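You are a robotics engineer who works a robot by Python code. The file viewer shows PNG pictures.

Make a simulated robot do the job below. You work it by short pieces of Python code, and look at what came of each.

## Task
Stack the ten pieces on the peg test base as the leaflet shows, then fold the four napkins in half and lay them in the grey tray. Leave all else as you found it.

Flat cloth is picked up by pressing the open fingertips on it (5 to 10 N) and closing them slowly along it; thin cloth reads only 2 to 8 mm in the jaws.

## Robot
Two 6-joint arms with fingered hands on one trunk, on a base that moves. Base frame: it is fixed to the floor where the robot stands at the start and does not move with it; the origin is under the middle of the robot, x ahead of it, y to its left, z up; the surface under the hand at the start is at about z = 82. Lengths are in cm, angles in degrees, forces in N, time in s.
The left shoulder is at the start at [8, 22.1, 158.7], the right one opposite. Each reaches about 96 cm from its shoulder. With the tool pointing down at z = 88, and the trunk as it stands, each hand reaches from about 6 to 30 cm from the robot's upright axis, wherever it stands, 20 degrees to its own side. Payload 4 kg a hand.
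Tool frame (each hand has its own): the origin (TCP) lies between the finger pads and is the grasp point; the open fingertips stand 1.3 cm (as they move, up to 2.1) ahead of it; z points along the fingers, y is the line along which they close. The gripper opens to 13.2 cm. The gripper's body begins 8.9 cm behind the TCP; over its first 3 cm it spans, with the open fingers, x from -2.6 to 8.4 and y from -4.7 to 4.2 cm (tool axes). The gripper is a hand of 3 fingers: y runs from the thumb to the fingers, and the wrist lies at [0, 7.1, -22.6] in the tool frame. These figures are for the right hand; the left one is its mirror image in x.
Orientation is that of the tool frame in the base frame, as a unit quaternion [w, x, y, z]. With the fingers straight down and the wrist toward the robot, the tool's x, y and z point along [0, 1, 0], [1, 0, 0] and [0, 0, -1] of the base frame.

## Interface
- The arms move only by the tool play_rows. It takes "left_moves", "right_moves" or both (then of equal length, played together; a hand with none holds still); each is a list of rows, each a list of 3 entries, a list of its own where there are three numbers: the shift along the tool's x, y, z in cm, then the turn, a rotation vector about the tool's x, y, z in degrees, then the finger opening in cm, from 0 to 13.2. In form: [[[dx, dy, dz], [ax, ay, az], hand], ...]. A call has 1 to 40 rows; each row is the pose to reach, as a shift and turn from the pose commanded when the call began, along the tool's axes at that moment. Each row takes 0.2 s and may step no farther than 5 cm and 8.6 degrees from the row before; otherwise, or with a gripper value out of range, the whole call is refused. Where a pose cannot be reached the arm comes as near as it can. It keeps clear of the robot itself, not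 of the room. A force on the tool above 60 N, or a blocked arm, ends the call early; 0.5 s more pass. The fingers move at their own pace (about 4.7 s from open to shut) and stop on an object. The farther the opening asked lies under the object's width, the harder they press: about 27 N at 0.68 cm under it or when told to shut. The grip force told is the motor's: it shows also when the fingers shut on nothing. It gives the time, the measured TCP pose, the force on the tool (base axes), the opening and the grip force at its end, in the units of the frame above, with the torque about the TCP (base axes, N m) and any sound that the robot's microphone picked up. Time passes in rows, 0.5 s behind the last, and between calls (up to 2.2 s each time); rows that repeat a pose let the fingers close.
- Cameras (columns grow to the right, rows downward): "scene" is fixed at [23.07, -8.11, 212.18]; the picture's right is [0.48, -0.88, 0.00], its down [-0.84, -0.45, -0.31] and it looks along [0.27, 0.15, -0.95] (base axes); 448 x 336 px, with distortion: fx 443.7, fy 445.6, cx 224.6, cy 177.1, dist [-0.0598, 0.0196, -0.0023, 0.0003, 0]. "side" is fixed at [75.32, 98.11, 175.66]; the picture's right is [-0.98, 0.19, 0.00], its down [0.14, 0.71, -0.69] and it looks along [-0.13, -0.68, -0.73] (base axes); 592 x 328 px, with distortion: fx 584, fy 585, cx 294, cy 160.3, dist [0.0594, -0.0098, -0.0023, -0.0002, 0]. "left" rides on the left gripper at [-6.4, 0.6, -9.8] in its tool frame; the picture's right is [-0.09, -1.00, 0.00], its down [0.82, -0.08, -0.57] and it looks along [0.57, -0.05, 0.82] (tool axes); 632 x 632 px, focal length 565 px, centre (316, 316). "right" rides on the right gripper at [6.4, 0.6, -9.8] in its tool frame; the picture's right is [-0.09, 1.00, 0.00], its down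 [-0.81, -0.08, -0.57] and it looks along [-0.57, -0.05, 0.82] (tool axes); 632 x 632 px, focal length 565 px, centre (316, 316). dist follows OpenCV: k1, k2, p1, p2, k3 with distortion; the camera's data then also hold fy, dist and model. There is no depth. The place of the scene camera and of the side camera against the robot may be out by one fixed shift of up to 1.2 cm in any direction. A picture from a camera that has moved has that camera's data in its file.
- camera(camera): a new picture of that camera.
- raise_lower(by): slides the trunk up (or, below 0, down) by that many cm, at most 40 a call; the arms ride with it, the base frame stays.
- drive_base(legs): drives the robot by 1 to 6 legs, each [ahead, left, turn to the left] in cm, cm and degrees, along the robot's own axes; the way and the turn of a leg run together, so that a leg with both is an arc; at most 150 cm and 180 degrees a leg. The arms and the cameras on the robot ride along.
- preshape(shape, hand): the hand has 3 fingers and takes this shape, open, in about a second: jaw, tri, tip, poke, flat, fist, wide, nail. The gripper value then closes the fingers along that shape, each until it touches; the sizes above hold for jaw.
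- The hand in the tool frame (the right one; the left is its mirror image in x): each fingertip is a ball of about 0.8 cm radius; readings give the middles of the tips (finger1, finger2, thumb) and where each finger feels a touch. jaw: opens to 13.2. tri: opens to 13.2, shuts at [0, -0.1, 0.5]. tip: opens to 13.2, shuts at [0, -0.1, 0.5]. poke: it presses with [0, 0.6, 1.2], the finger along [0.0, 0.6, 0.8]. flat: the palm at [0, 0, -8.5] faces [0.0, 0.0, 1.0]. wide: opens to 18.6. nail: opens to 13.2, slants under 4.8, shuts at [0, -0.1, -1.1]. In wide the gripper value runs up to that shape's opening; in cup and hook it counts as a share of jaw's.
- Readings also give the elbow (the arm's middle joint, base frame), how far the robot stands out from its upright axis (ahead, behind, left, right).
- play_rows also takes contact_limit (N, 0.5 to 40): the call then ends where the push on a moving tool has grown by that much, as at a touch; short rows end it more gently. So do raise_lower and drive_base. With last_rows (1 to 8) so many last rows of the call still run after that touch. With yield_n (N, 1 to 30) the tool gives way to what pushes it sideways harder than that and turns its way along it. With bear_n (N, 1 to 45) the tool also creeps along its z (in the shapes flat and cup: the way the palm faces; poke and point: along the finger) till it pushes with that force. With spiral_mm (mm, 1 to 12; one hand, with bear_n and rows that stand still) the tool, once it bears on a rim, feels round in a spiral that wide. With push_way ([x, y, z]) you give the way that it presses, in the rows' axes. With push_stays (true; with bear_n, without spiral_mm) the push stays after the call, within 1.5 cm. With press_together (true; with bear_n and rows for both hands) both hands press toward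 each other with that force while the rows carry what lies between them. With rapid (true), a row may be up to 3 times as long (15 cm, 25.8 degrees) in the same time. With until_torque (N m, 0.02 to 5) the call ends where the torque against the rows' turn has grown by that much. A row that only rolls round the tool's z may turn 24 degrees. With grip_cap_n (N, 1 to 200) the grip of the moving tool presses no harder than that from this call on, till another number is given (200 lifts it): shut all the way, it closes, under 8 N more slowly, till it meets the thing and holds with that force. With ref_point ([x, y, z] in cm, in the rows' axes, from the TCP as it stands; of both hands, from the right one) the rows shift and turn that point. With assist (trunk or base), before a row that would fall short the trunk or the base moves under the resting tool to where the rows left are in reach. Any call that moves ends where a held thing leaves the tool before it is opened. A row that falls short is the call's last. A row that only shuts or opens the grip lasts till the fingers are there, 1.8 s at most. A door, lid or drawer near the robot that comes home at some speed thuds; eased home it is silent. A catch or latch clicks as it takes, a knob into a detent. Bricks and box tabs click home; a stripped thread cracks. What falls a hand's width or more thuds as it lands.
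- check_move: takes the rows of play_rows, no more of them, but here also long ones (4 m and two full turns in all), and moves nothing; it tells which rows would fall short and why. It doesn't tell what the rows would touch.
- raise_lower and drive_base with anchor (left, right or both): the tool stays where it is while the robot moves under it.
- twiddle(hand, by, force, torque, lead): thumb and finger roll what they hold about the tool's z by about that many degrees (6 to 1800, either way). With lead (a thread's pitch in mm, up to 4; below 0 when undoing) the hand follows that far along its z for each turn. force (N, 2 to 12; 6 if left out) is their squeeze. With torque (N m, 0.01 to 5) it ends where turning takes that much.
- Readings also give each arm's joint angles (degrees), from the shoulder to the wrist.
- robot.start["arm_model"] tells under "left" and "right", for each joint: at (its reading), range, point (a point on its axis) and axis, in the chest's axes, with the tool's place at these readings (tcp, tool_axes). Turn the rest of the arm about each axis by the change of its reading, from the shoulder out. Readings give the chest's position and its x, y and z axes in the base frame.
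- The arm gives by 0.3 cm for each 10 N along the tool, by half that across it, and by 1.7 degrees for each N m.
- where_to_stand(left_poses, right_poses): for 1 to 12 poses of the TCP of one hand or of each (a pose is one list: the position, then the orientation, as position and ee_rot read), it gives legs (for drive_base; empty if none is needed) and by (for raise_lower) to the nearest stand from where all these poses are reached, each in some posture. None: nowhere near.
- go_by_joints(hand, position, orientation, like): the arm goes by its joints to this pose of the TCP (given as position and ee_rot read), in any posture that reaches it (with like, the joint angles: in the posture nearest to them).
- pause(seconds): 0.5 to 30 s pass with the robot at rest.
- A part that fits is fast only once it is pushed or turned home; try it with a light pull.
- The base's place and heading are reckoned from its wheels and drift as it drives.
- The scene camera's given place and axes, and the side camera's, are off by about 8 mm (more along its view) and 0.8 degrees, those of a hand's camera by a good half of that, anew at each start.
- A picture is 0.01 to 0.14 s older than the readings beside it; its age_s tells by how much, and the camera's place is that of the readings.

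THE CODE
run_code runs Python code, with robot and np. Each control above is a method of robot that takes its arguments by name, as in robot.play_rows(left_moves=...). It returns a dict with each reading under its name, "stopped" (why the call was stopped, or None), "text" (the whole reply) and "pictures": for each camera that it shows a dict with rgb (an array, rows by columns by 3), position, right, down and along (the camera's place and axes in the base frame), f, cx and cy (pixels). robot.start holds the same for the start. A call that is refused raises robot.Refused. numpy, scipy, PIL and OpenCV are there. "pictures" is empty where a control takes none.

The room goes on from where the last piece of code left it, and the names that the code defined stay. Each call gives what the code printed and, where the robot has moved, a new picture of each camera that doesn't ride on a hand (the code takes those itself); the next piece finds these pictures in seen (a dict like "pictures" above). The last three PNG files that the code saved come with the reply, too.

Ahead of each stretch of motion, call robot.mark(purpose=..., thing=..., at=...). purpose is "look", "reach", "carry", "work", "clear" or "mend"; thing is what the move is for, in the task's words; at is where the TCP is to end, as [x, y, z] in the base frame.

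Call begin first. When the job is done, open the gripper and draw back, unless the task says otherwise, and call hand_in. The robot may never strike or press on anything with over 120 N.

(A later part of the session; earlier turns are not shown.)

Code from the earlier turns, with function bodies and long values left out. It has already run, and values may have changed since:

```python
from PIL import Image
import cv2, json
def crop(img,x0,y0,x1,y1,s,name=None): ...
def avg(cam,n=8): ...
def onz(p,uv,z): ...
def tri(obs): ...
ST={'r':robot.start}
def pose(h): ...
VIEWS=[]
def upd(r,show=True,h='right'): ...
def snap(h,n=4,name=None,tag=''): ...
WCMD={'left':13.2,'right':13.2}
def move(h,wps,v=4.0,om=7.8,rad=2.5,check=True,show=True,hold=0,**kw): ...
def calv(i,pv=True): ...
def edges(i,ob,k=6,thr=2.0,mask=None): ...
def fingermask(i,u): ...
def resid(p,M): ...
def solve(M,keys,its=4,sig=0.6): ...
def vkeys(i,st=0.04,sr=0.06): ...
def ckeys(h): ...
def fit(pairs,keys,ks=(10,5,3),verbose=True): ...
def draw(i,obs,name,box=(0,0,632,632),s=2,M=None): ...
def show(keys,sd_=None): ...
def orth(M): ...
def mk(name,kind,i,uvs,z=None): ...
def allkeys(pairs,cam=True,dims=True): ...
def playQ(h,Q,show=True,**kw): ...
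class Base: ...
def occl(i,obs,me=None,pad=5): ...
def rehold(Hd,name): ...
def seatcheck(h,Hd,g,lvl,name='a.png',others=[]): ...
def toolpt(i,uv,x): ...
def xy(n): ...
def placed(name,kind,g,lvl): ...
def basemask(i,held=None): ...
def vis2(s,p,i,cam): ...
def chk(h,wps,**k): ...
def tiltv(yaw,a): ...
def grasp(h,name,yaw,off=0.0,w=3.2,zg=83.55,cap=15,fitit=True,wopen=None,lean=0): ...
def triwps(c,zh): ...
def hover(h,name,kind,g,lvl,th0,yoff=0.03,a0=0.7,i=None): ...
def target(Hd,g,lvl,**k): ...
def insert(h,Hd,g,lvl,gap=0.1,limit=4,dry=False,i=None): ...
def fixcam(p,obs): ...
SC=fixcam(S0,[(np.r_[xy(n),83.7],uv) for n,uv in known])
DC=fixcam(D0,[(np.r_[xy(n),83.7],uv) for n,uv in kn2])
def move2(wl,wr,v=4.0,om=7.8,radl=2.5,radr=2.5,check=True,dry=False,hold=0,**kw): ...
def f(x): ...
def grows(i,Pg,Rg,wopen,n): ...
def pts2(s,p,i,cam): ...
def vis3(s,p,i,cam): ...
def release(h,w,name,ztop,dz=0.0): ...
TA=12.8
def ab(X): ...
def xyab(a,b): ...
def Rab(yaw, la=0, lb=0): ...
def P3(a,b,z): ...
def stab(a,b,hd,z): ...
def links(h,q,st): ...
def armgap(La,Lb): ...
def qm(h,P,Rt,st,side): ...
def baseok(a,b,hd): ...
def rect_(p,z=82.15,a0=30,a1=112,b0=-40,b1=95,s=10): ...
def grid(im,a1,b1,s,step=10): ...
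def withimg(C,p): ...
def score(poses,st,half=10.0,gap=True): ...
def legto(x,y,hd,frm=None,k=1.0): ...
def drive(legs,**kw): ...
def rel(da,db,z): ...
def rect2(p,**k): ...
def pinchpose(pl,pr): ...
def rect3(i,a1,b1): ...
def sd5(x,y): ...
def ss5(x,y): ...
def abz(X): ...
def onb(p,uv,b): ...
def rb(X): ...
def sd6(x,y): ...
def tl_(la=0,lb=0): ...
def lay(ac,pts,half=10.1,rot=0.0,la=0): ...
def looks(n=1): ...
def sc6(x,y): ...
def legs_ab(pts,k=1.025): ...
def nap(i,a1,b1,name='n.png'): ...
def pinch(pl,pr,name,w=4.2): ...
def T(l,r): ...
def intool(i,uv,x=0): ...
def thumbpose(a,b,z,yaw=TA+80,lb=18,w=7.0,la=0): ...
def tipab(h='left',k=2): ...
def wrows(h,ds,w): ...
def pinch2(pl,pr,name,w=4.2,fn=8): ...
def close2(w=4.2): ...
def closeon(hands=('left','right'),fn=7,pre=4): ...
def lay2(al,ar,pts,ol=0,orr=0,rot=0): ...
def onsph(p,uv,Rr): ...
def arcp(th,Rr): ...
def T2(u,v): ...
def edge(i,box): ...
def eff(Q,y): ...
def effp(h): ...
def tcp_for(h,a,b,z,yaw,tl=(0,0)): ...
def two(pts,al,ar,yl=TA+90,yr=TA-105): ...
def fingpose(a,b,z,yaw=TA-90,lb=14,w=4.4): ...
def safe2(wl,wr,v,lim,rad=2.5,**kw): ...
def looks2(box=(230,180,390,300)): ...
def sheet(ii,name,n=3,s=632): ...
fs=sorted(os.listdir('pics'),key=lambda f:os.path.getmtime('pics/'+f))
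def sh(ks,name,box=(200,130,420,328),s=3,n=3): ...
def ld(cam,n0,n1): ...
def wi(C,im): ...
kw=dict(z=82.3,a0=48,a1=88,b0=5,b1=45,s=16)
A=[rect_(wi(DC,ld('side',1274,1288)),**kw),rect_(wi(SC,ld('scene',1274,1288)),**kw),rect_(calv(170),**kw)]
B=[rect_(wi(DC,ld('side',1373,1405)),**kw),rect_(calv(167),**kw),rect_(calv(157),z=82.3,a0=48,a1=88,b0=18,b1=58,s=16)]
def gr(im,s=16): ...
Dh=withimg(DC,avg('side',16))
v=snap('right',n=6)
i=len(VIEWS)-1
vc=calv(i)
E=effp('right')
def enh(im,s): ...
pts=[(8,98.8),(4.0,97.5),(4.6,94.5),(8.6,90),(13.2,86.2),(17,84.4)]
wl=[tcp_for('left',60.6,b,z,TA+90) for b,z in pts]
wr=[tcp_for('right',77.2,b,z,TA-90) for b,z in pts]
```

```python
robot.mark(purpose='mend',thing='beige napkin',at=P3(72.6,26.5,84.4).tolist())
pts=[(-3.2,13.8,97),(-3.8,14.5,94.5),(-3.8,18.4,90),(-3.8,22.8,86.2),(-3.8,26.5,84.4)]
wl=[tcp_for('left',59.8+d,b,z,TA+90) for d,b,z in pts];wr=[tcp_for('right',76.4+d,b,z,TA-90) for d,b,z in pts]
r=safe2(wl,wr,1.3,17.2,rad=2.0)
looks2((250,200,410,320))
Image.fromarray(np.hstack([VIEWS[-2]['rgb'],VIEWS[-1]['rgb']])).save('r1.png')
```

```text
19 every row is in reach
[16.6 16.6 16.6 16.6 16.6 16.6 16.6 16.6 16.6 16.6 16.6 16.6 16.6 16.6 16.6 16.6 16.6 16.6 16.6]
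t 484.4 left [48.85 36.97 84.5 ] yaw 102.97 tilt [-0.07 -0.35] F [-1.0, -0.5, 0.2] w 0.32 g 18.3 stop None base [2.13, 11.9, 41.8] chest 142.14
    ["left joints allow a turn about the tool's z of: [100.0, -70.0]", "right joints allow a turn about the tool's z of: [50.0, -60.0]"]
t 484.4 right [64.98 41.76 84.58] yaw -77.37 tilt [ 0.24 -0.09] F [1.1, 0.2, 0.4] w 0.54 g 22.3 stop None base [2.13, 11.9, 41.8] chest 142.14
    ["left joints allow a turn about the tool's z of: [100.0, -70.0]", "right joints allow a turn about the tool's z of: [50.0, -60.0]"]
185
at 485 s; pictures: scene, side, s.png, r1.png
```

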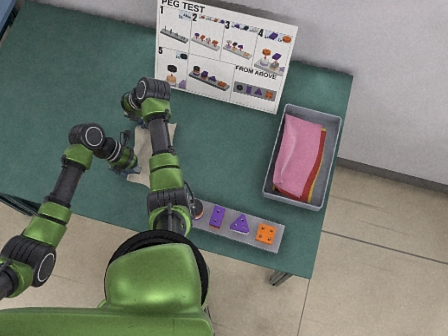

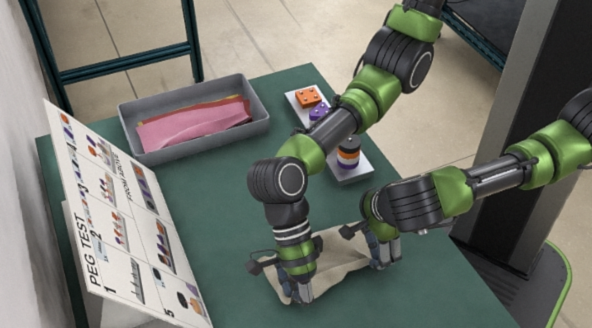

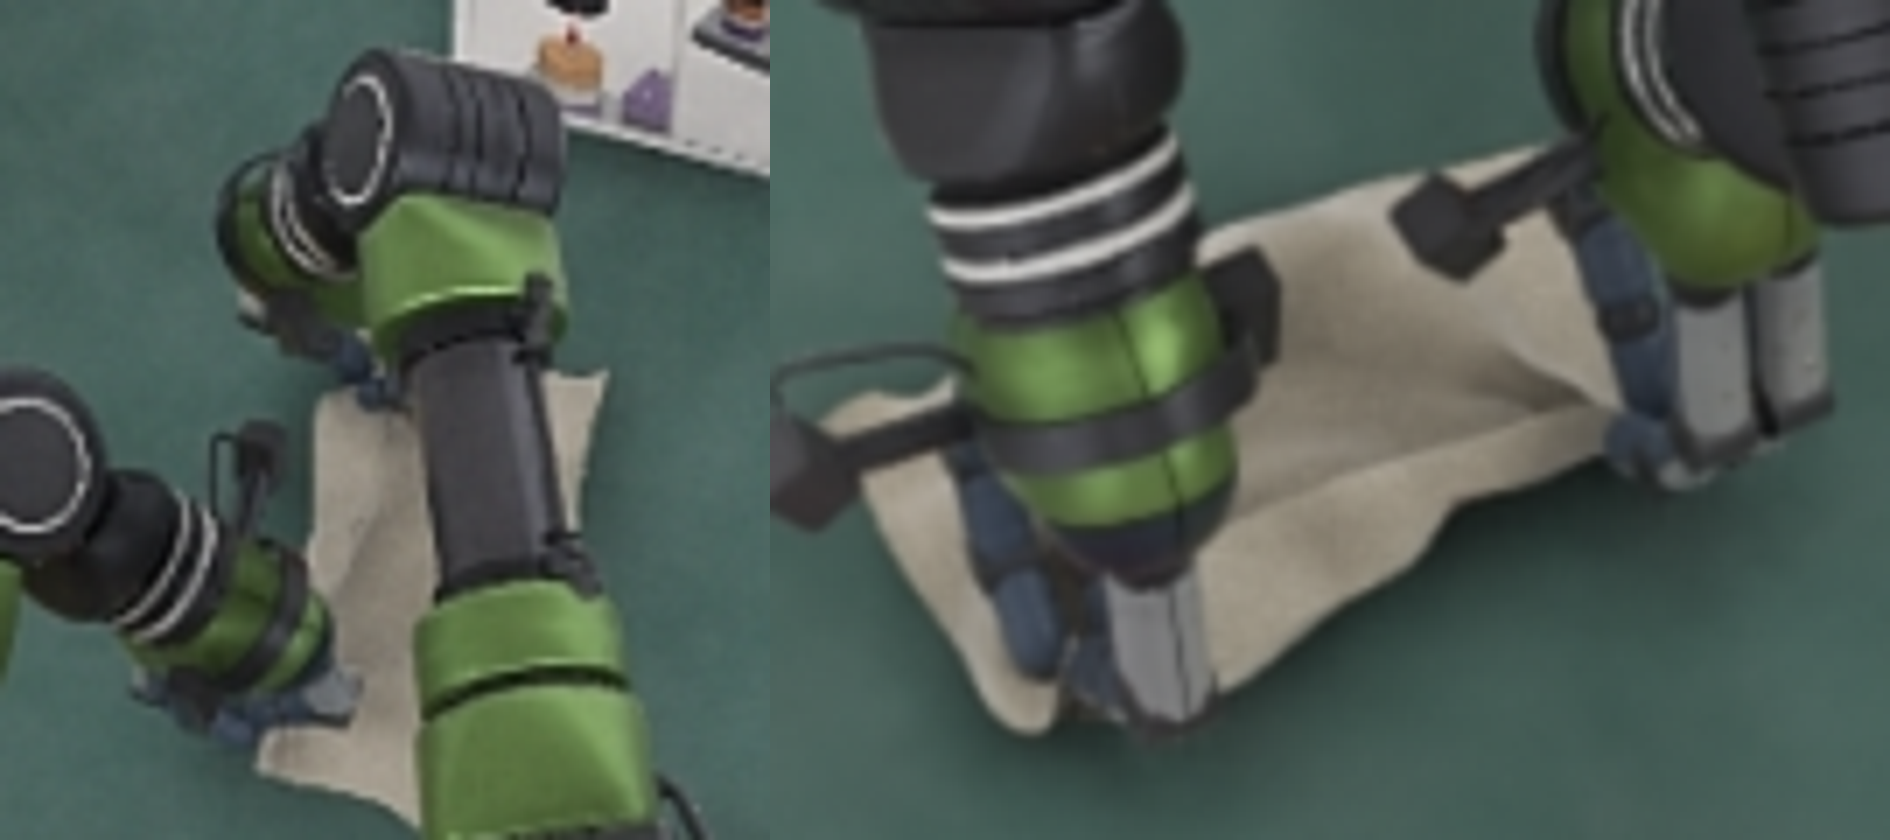

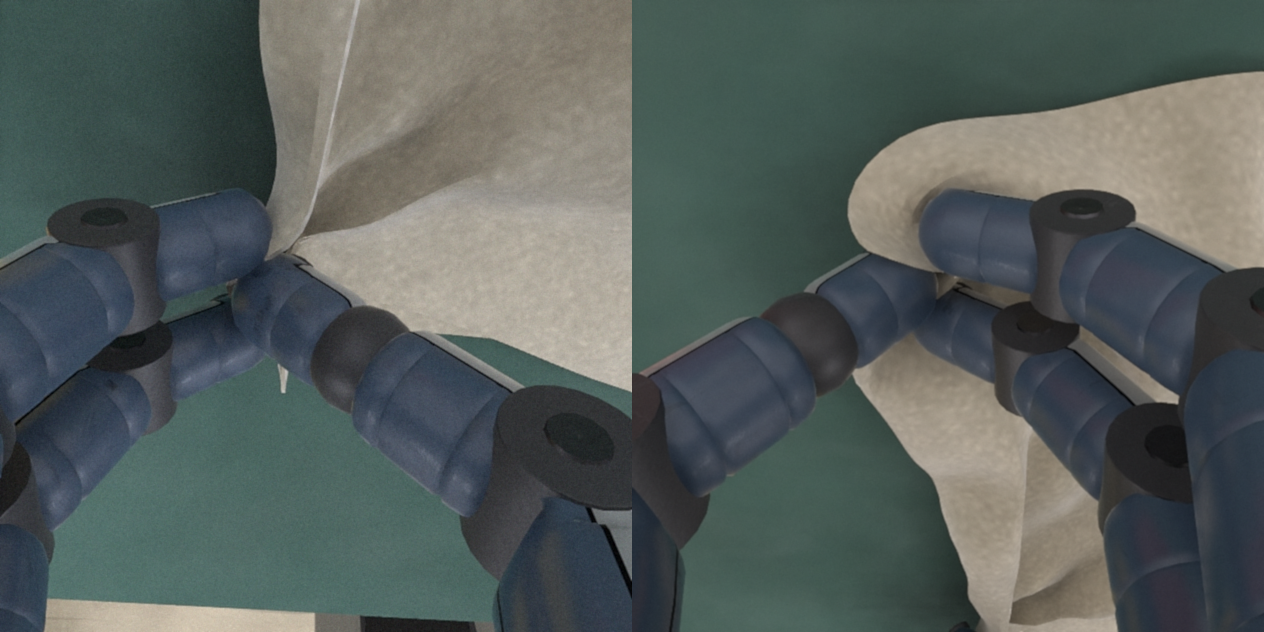

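```python
robot.mark(purpose='mend',thing='beige napkin',at=P3(74.5,18,92).tolist())
r=robot.play_rows(right_moves=wrows('right',[(0,0,0),(0,0,0.1),(0,0,0.2)],2.8));WCMD['right']=2.8;upd(r)
move('right',[(P3(72.8,26.3,88),TA-90,3.2),(P3(75.0,19,92),TA-90,4.0)],v=2.0)
v=snap('right',n=3,name='r1.png');i=len(VIEWS)-1;print(i)
S=withimg(SC,avg('scene',4));D=withimg(DC,avg('side',6))
kw=dict(z=82.3,a0=48,a1=88,b0=0,b1=40,s=16)
Image.fromarray(np.hstack([gr(rect_(D,**kw)),gr(rect_(S,**kw)),gr(rect_(calv(i),**kw))])).save('a1.png')
```

```text
t 486.1 right [65.   41.83 84.75] yaw -77.37 tilt [ 0.24 -0.09] F [1.0, 0.2, 0.3] w 2.66 g 0.1 stop None base [2.13, 11.9, 41.8] chest 142.15
    ["right joints allow a turn about the tool's z of: [50.0, -70.0]"]
t 488.1 right [68.96 35.07 92.03] yaw -76.90 tilt [-0.23 -0.03] F [0.7, 0.4, 0.3] w 3.64 g 0.0 stop None base [2.12, 11.9, 41.8] chest 142.15
    ["right joints allow a turn about the tool's z of: [60.0, -50.0]"]
186
at 488 s; pictures: scene, side, r1.png, a1.png
```

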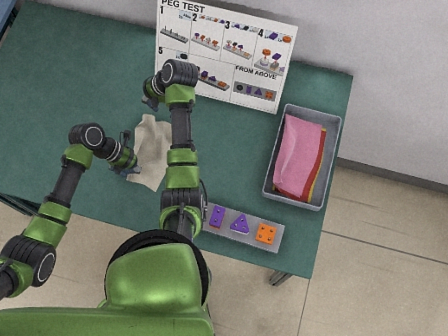

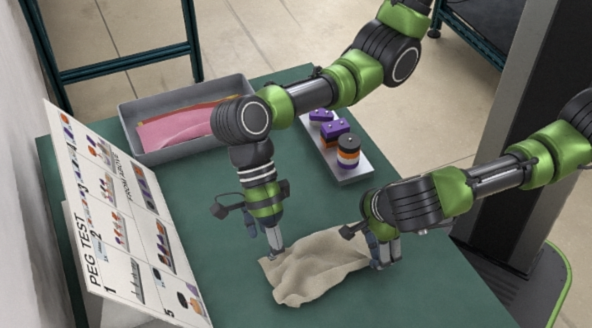

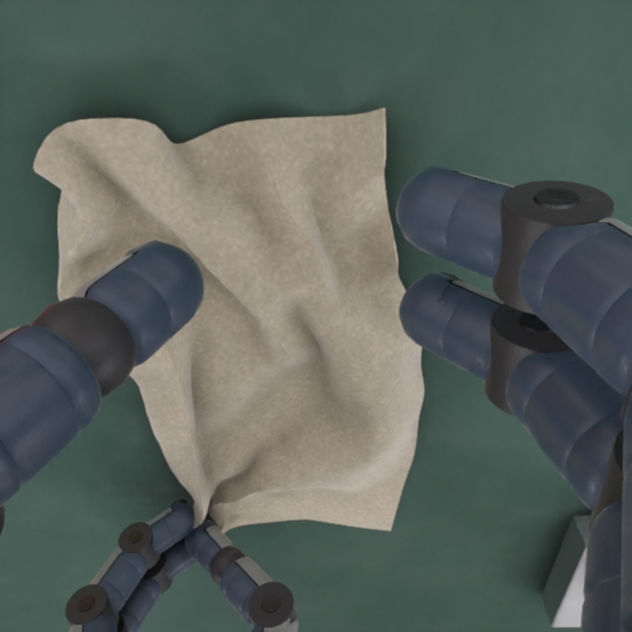

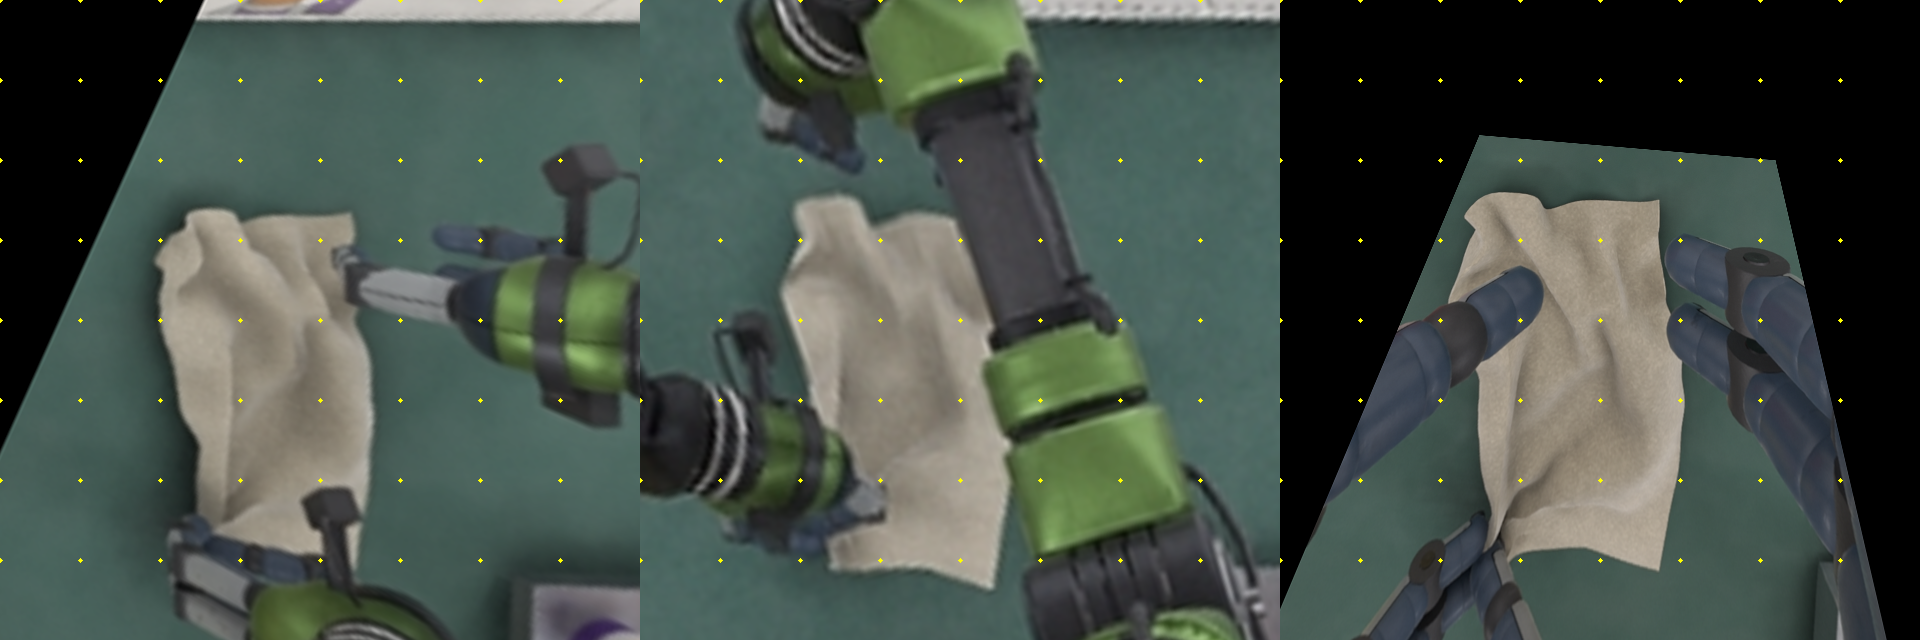

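```python
robot.mark(purpose='mend',thing='beige napkin',at=P3(72.6,14.8,84).tolist())
move('right',[fingpose(72.8,17.5,86,lb=12,w=4.2),fingpose(72.8,17.5,83.35,lb=12,w=4.2)],v=1.8,rad=1.5)
print(tipab('right',0),tipab('right',1),tipab('right',2))
v=snap('right',n=2,name='r1.png')
```

```text
t 489.9 right [66.5  35.96 84.43] yaw -77.43 tilt [-2.79 11.73] F [0.9, -0.3, 0.4] w 3.82 g 0.1 stop None base [2.13, 11.9, 41.8] chest 142.15
    ["right joints allow a turn about the tool's z of: [60.0, -280.0]"]
[74.   17.69 83.29] [71.65 17.63 83.22] [72.84 23.26 84.56]
at 490 s; pictures: scene, side, r1.png
```

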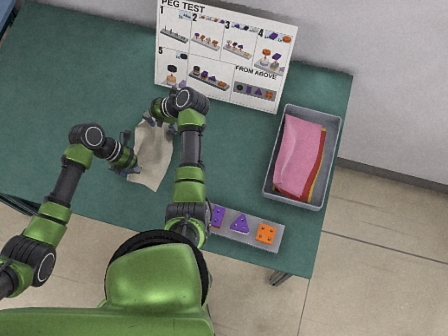

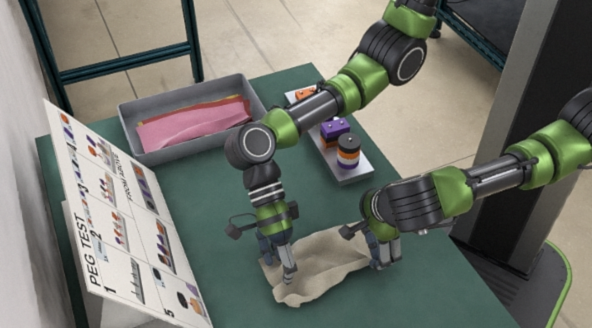

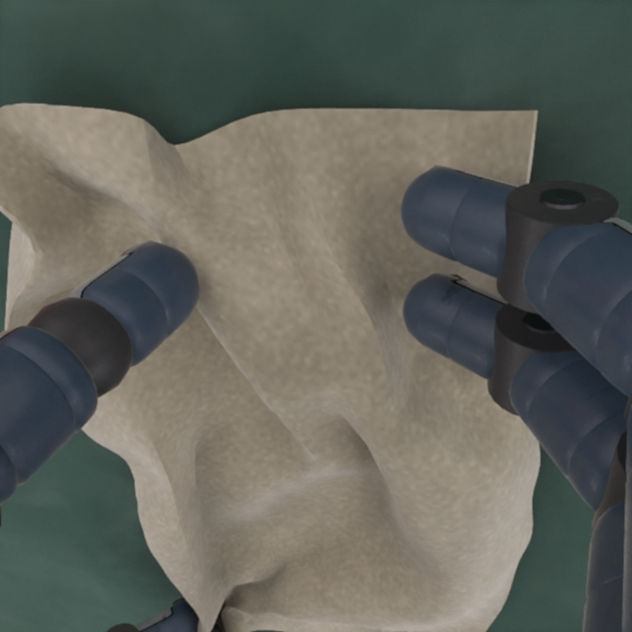

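```python
P,Rt=pose('right');down=(Rt.T@np.array([0,0,-1.])).tolist()
rows=wrows('right',[(0,0,0)]*3+[(0,-x,0) for x in (0.4,1.1,2,2.9,3.8,4.6,5.2)],4.2)
r=robot.play_rows(right_moves=rows,bear_n=3,push_way=down);upd(r)
print(tipab('right',0),tipab('right',1),tipab('right',2))
v=snap('right',n=2,name='r1.png');i=len(VIEWS)-1
D=withimg(DC,avg('side',6));crop(D['rgb'],235,200,395,320,7,'s.png')
```

```text
t 492.5 right [67.63 30.87 84.02] yaw -77.42 tilt [-2.66 11.64] F [0.4, 1.6, 2.1] w 4.36 g 0.1 stop None base [2.12, 11.91, 41.8] chest 142.14
    ["right joints allow a turn about the tool's z of: [60.0, -70.0]"]
[74.   12.37 82.89] [71.54 12.36 82.99] [72.85 18.18 84.23]
at 493 s; pictures: scene, side, r1.png, s.png
```

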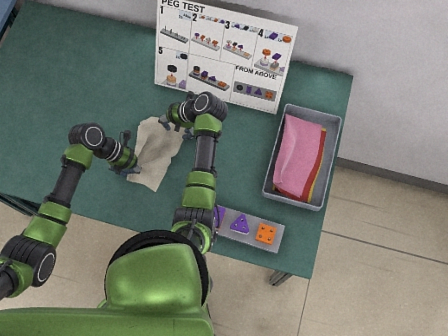

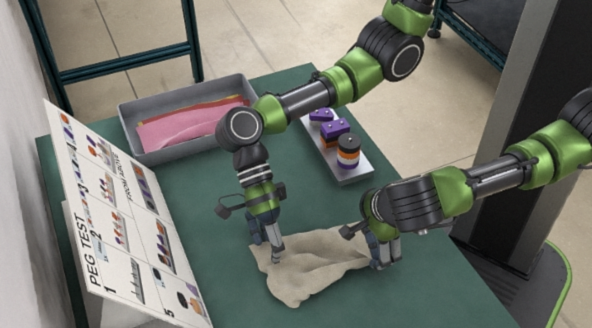

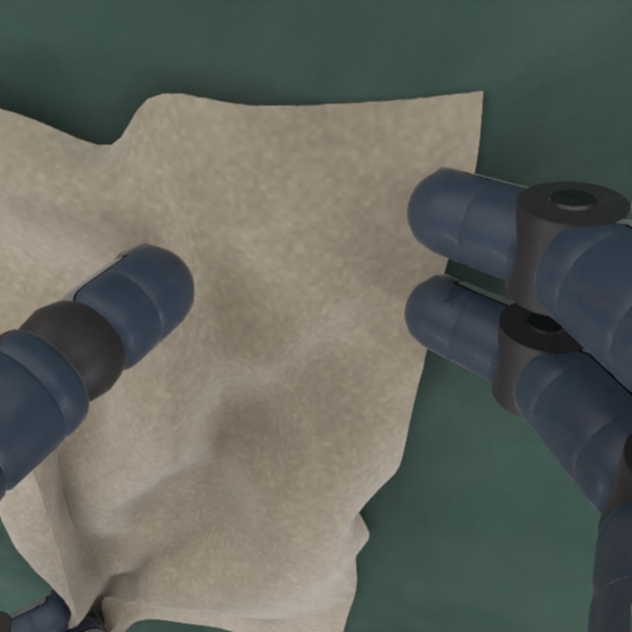

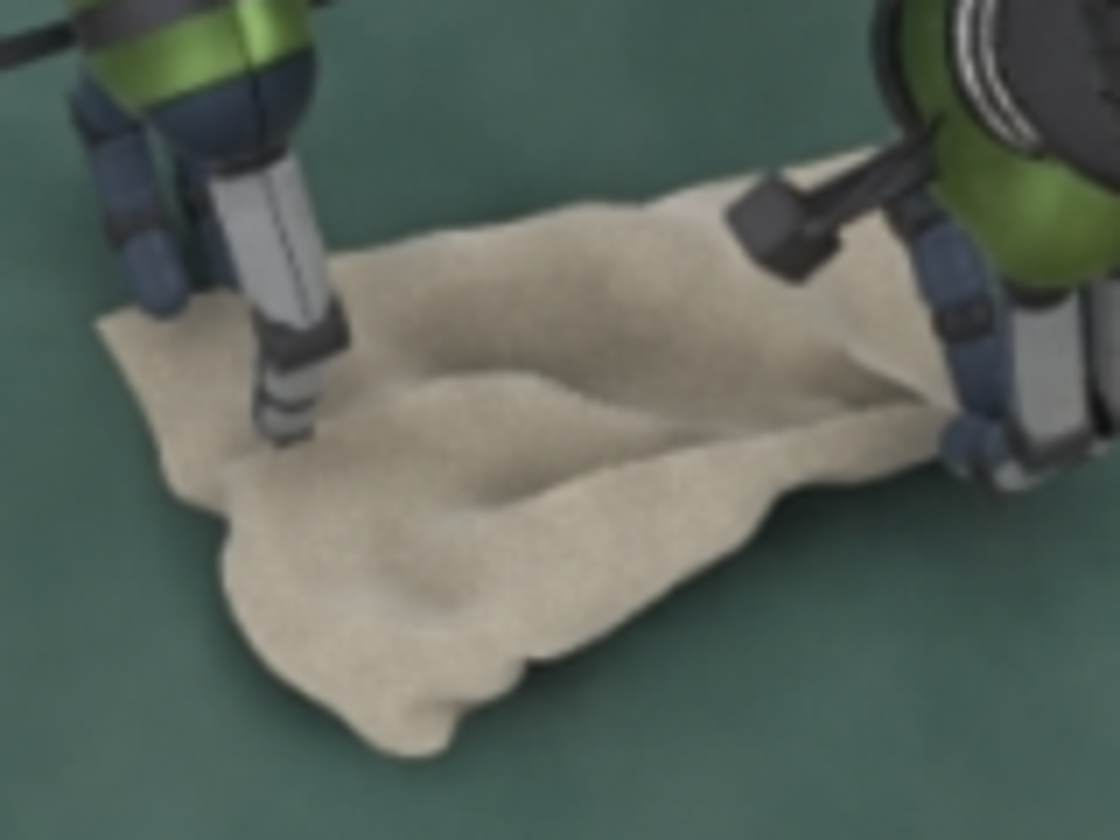

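```python
vc=calv(i)
for uv in [(483,92),(447,260),(427,350),(400,465),(115,140),(160,94)]: print(uv,abz(onz(vc,uv,82.35)))
kw=dict(z=82.4,a0=58,a1=80,b0=8,b1=30,s=32)
Image.fromarray(np.hstack([gr(enh(rect_(D,**kw),1),32),gr(enh(rect_(vc,**kw),1),32)])).save('a1.png')
print(ST['r']['left_fingertips'])
```

```text
(483, 92) [75.9 11.9 82.4]
(447, 260) [72.5 12.4 82.4]
(427, 350) [70.1 12.7 82.4]
(400, 465) [65.9 13.4 82.4]
(115, 140) [75.2 19.2 82.4]
(160, 94) [76.1 17.9 82.4]
[[-1.2, 1.65, 0.43], [1.14, 1.57, 0.41], [0.03, 0.61, -0.06]]
at 493 s; pictures: a1.png
```

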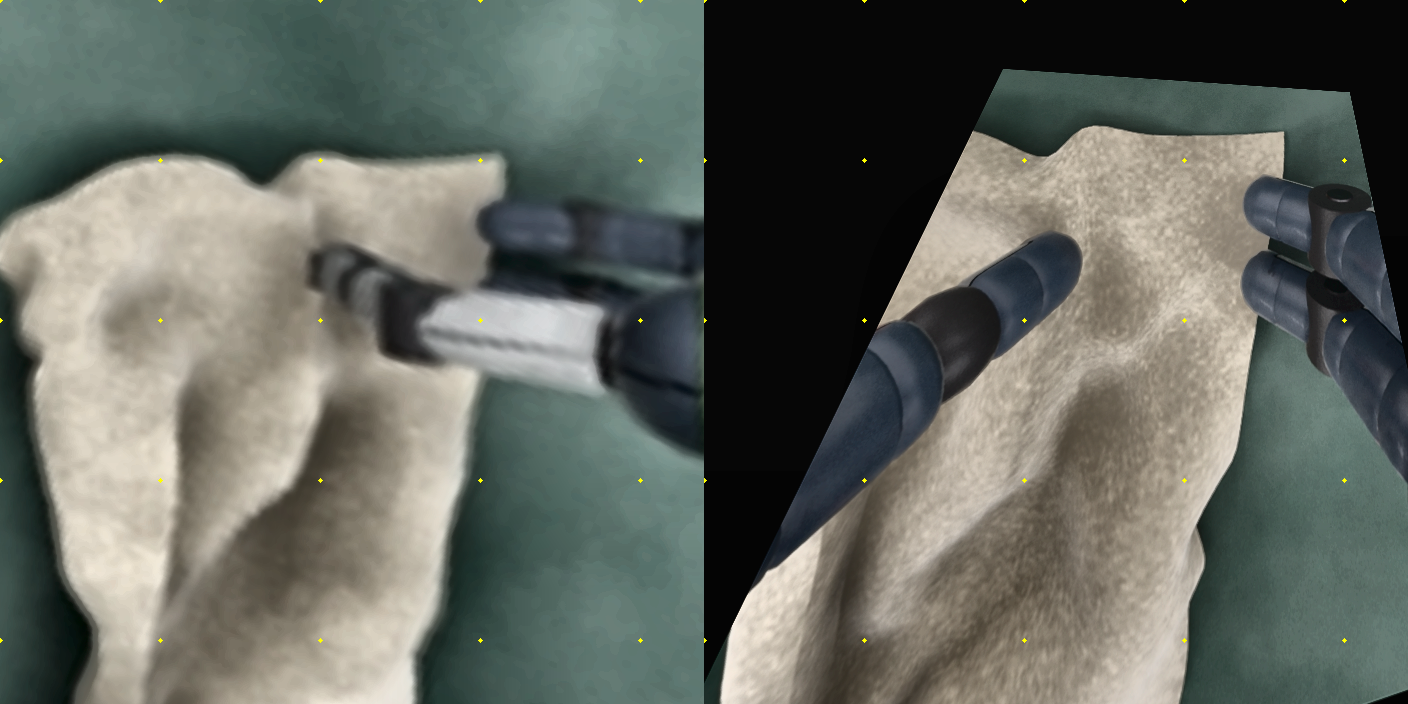

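```python
robot.mark(purpose='mend',thing='beige napkin',at=P3(73.1,15.7,83.4).tolist())
move('right',[(P3(72.9,15.5,84.7),TA-87,3.1,tl_(0,6)),(P3(73.1,15.7,83.8),TA-84,3.1)],v=1.2,rad=0.6,hold=1)
print(tipab('right',0),tipab('right',1),tipab('right',2))
v=snap('right',n=1);i0=len(VIEWS)-1
rows=[[[0,0,0],[0,0,0],3.1]]*5+[[[0,0,0],[0,0,0],0]]*6
r=robot.play_rows(right_moves=rows,bear_n=6.0,grip_cap_n=18);WCMD['right']=0;upd(r);print(r['right_fingertips'])
v=snap('right',n=1);sheet([i0,i0+1],'r1.png',n=2)
```

```text
t 493.6 right [67.8  31.53 83.85] yaw -71.36 tilt [0.11 0.72] F [0.8, 0.1, 0.2] w 3.1 g 0.1 stop stopped in row 4 (right hand): the held thing left the tool; the commanded pose is now the measured one base [2.13, 11.9, 41.8] chest 142.14
    ["right joints allow a turn about the tool's z of: [70.0, -70.0]", 'stopped in row 4 (right hand): the held thing left the tool; the commanded pose is now the measured one']
[74.52 13.56 83.41] [72.17 13.34 83.33] [72.84 18.08 83.47]
t 497.7 right [67.85 31.51 83.25] yaw -71.35 tilt [0.21 0.85] F [0.6, -1.1, 6.9] w 0.61 g 17.8 stop None base [2.13, 11.9, 41.8] chest 142.16
    ['left_mean force: [-0.71, -0.48, 0.34]', 'right_mean force: [0.67, -0.8, 4.69]', "right joints allow a turn about the tool's z of: [70.0, -280.0]"]
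[[1.13, 1.08, 0.37], [-1.12, 1.12, 0.3], [0.01, 0.02, 0.06]]
at 498 s; pictures: scene, side, r1.png
```

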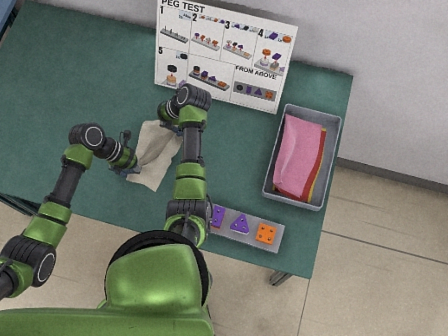

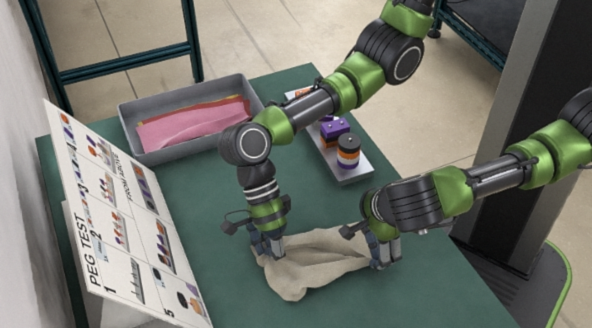

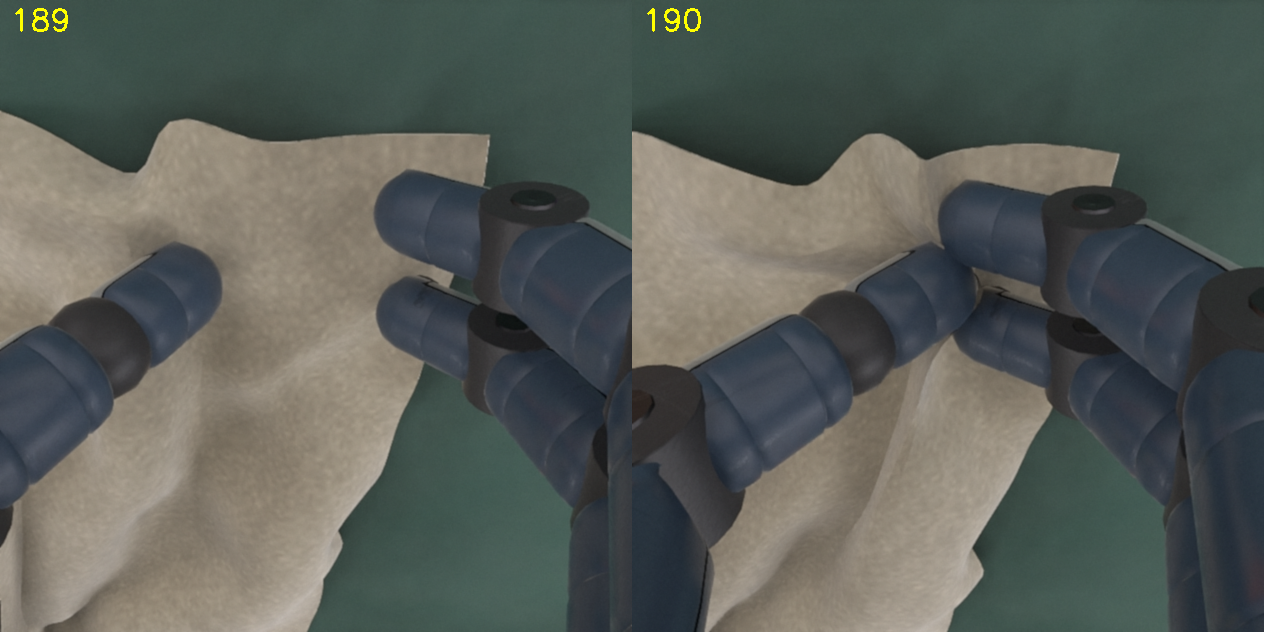

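```python
robot.mark(purpose='mend',thing='beige napkin',at=P3(70.6,31,92).tolist())
y=TA-86
wr=[tcp_for('right',72.8,15.8,85.5,y),tcp_for('right',71.6,19,89.8,y),tcp_for('right',70.8,25,92.8,y),tcp_for('right',70.6,31,92.3,y)]
EL=effp('left');print([round(np.linalg.norm(w[0]-EL),1) for w in wr])
r=move('right',wr,v=1.4,rad=3)
v=snap('right',n=3,name='r1.png');i=len(VIEWS)-1;print(i)
S=withimg(SC,avg('scene',4));D=withimg(DC,avg('side',6))
Image.fromarray(np.hstack([np.array(crop(S['rgb'],90,90,200,210,7)),np.array(crop(D['rgb'],235,200,395,320,7))])).save('s.png')
```

```text
[np.float64(19.7), np.float64(18.1), np.float64(17.3), np.float64(17.6)]
t 501.5 right [61.7  46.4  92.19] yaw -72.98 tilt [-0.21 -0.15] F [0.9, -0.3, 0.3] w 0.58 g 18.1 stop None base [2.12, 11.9, 41.8] chest 142.15
    ["right joints allow a turn about the tool's z of: [50.0, -70.0]"]
191
at 502 s; pictures: scene, side, r1.png, s.png
```

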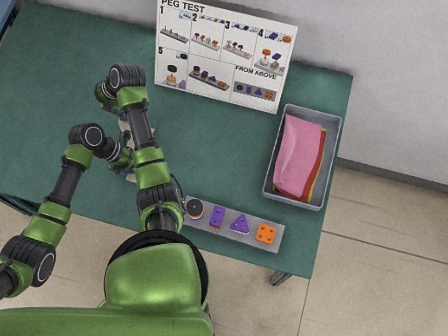

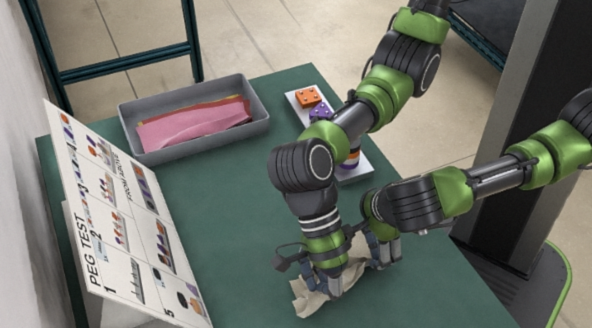

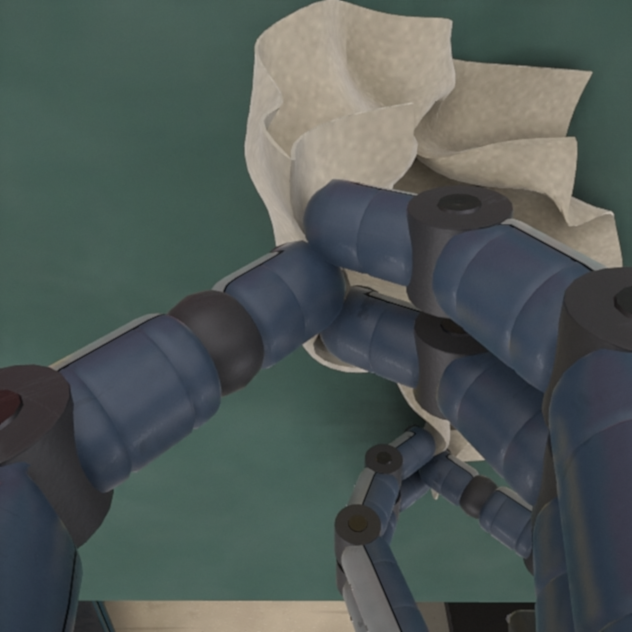

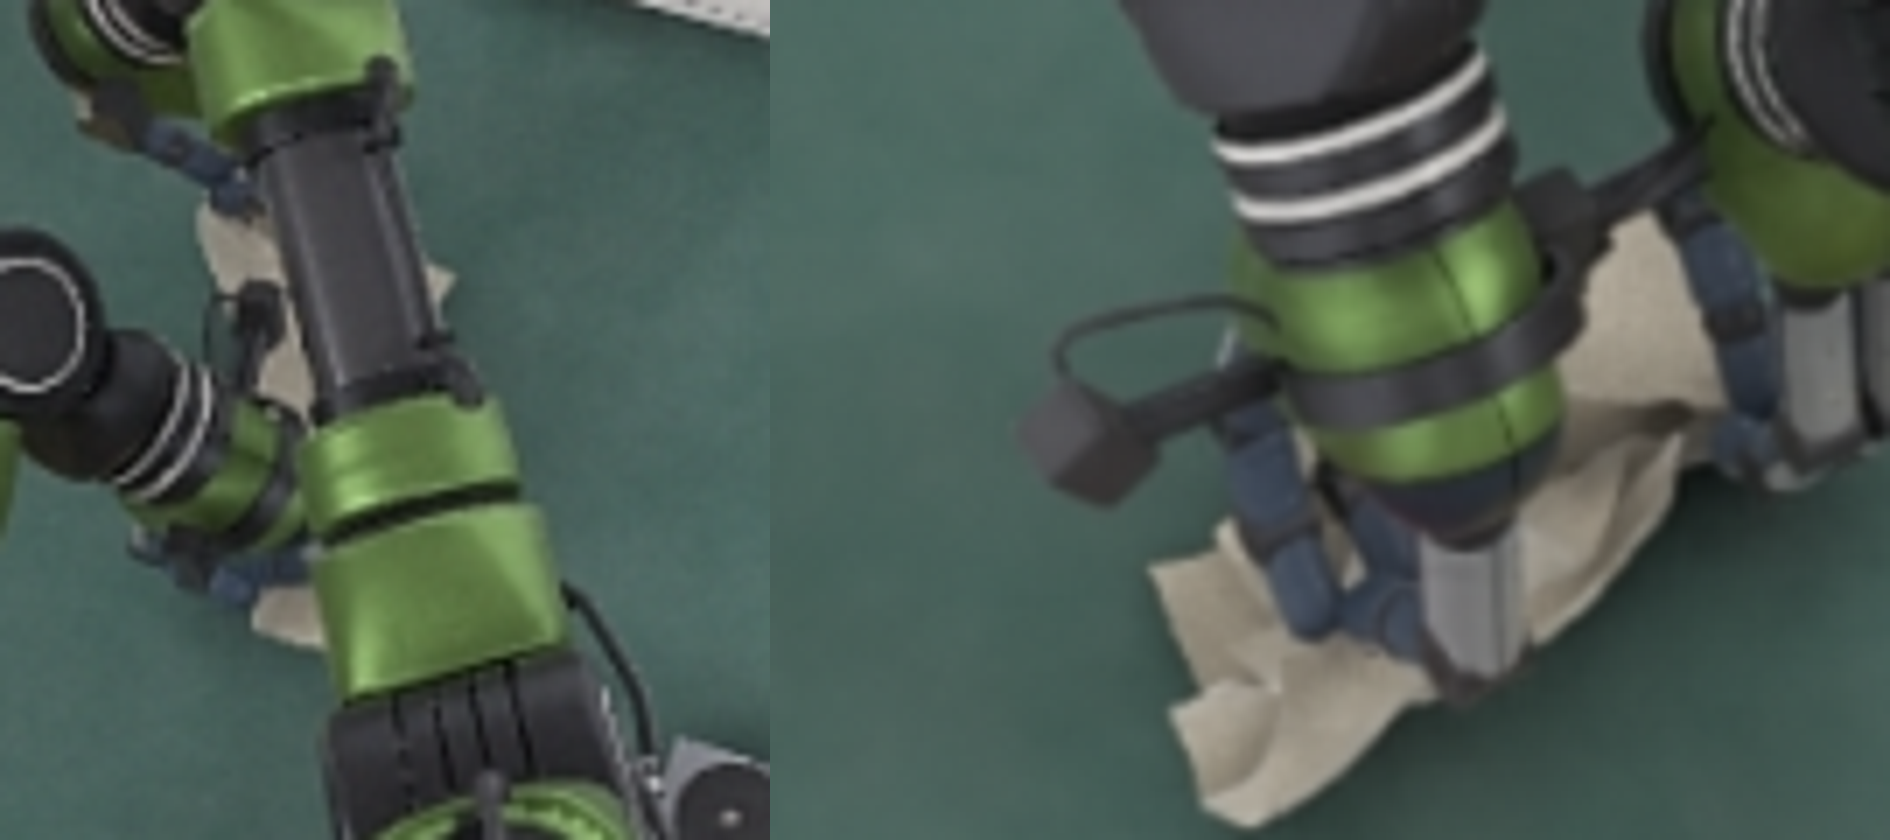

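```python
v=snap('right',n=10);i=len(VIEWS)-1;vc=calv(i)
Image.fromarray(enh(v['rgb'][0:300,230:632],4)).save('a1.png')
D=withimg(DC,avg('side',16));Image.fromarray(enh(D['rgb'][255:325,280:360],14)).save('a2.png')
for uv in [(591,72),(453,60),(452,20),(335,0),(577,138),(566,135),(575,197),(613,212),(420,157),(415,130)]: print(uv,abz(onz(vc,uv,82.5)))
```

```text
(591, 72) [72.1 22.6 82.5]
(453, 60) [72.6 27.  82.5]
(452, 20) [73.7 27.1 82.5]
(335, 0) [74.3 30.6 82.5]
(577, 138) [70.1 22.5 82.5]
(566, 135) [70.2 22.9 82.5]
(575, 197) [67.9 22.1 82.5]
(613, 212) [67.3 20.5 82.5]
(420, 157) [69.5 27.7 82.5]
(415, 130) [70.4 28.  82.5]
at 502 s; pictures: a1.png, a2.png
```

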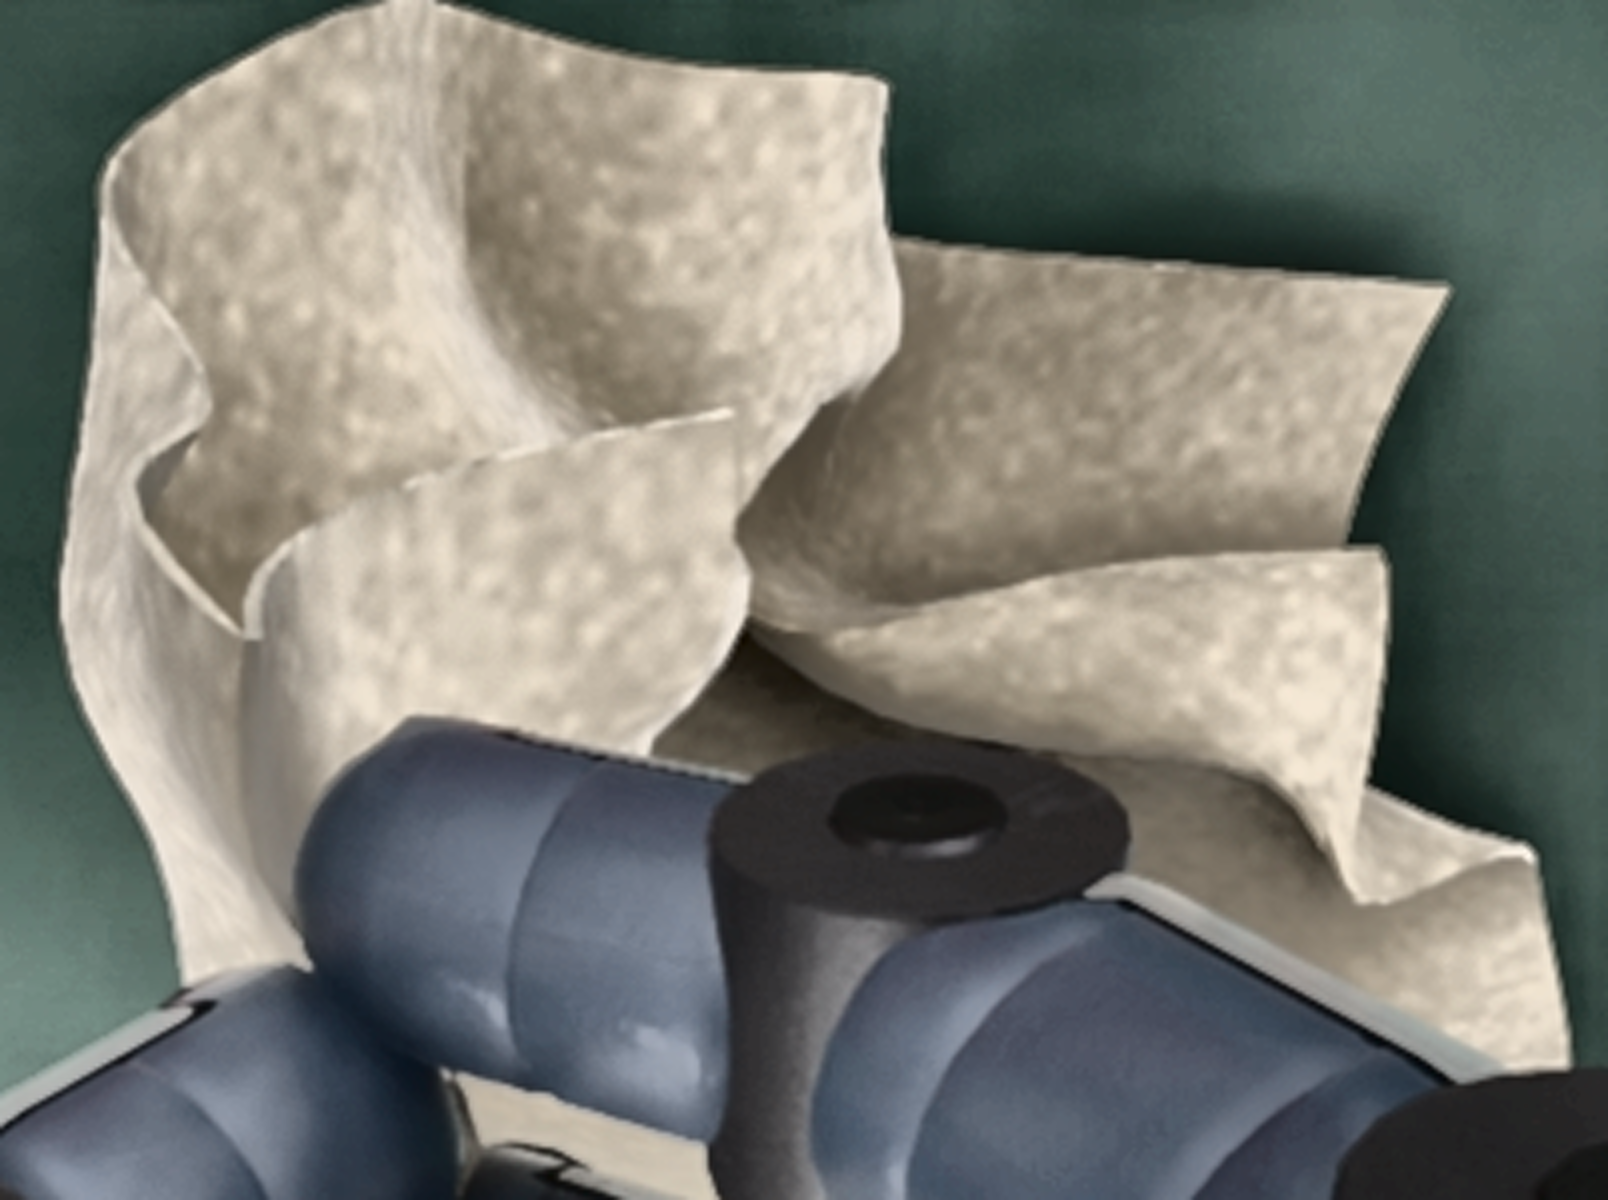

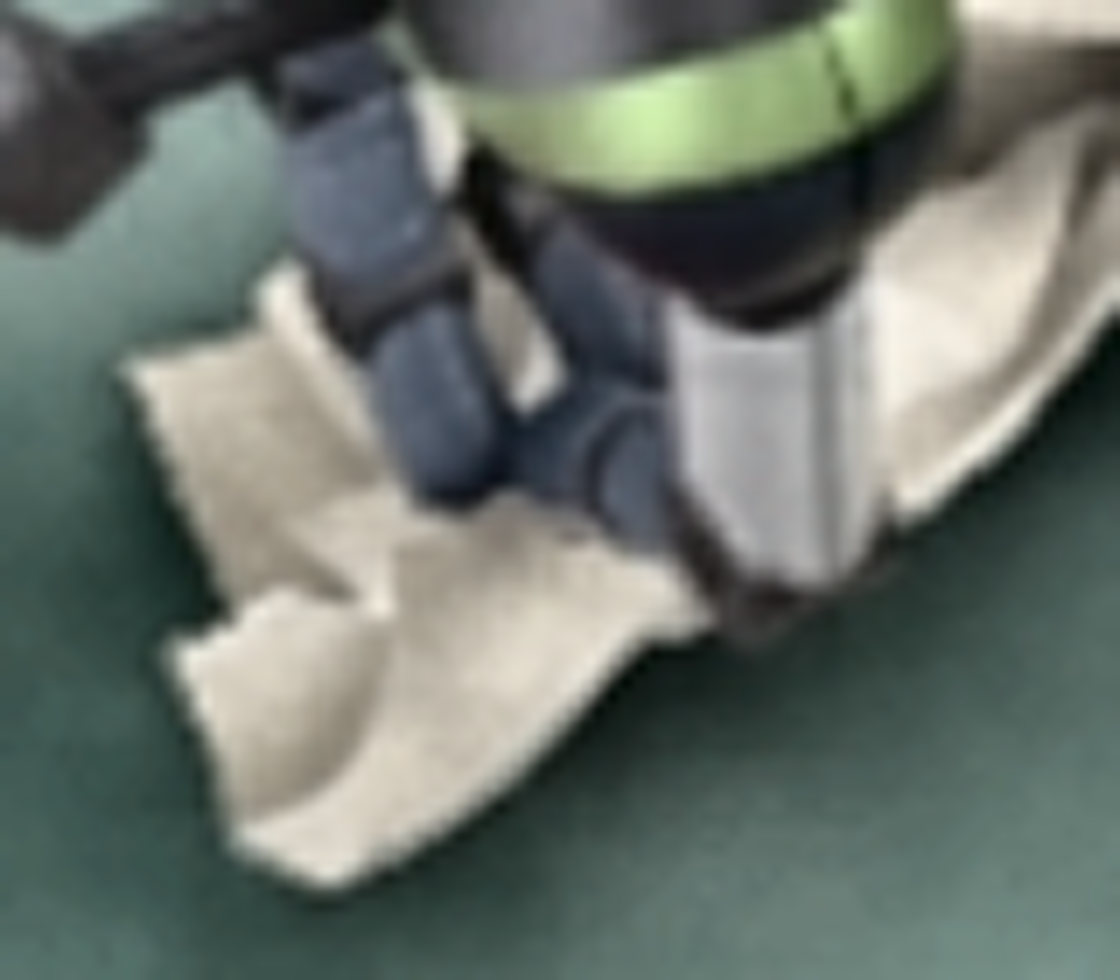

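```python
robot.mark(purpose='mend',thing='beige napkin',at=P3(73,23,106.5).tolist())
y=TA-88
wl=[tcp_for('left',56.0,26,86,TA+90),tcp_for('left',56.2,23,97,TA+90)]
wr=[tcp_for('right',72.3,27.5,95.5,y),tcp_for('right',73.0,23,106.5,y)]
r=safe2(wl,wr,1.3,19.7)
robot.pause(seconds=0.6)
v=snap('right',n=3,name='r1.png');i=len(VIEWS)-1;print(i)
S=withimg(SC,avg('scene',4));D=withimg(DC,avg('side',10))
Image.fromarray(enh(D['rgb'][170:310,230:390],8)).save('s.png')
```

```text
16 every row is in reach
[17.2 17.4 17.6 17.9 18.1 18.2 18.3 18.3 18.3 18.3 18.4 18.5 18.8 19.1 19.2 19.3]
t 505.1 left [49.99 33.74 97.21] yaw 103.10 tilt [-0.07 -0.35] F [0.6, 0.5, -0.5] w 0.32 g 17.6 stop None base [2.12, 11.9, 41.8] chest 142.15
    ["left joints allow a turn about the tool's z of: [20.0, -70.0]", "right joints allow a turn about the tool's z of: [50.0, -20.0]"]
t 505.1 right [ 65.94  39.09 106.75] yaw -75.07 tilt [-0.14  0.21] F [0.6, 0.5, -0.8] w 0.58 g 18.0 stop None base [2.12, 11.9, 41.8] chest 142.15
    ["left joints allow a turn about the tool's z of: [20.0, -70.0]", "right joints allow a turn about the tool's z of: [50.0, -20.0]"]
193
at 506 s; pictures: scene, side, r1.png, s.png
```

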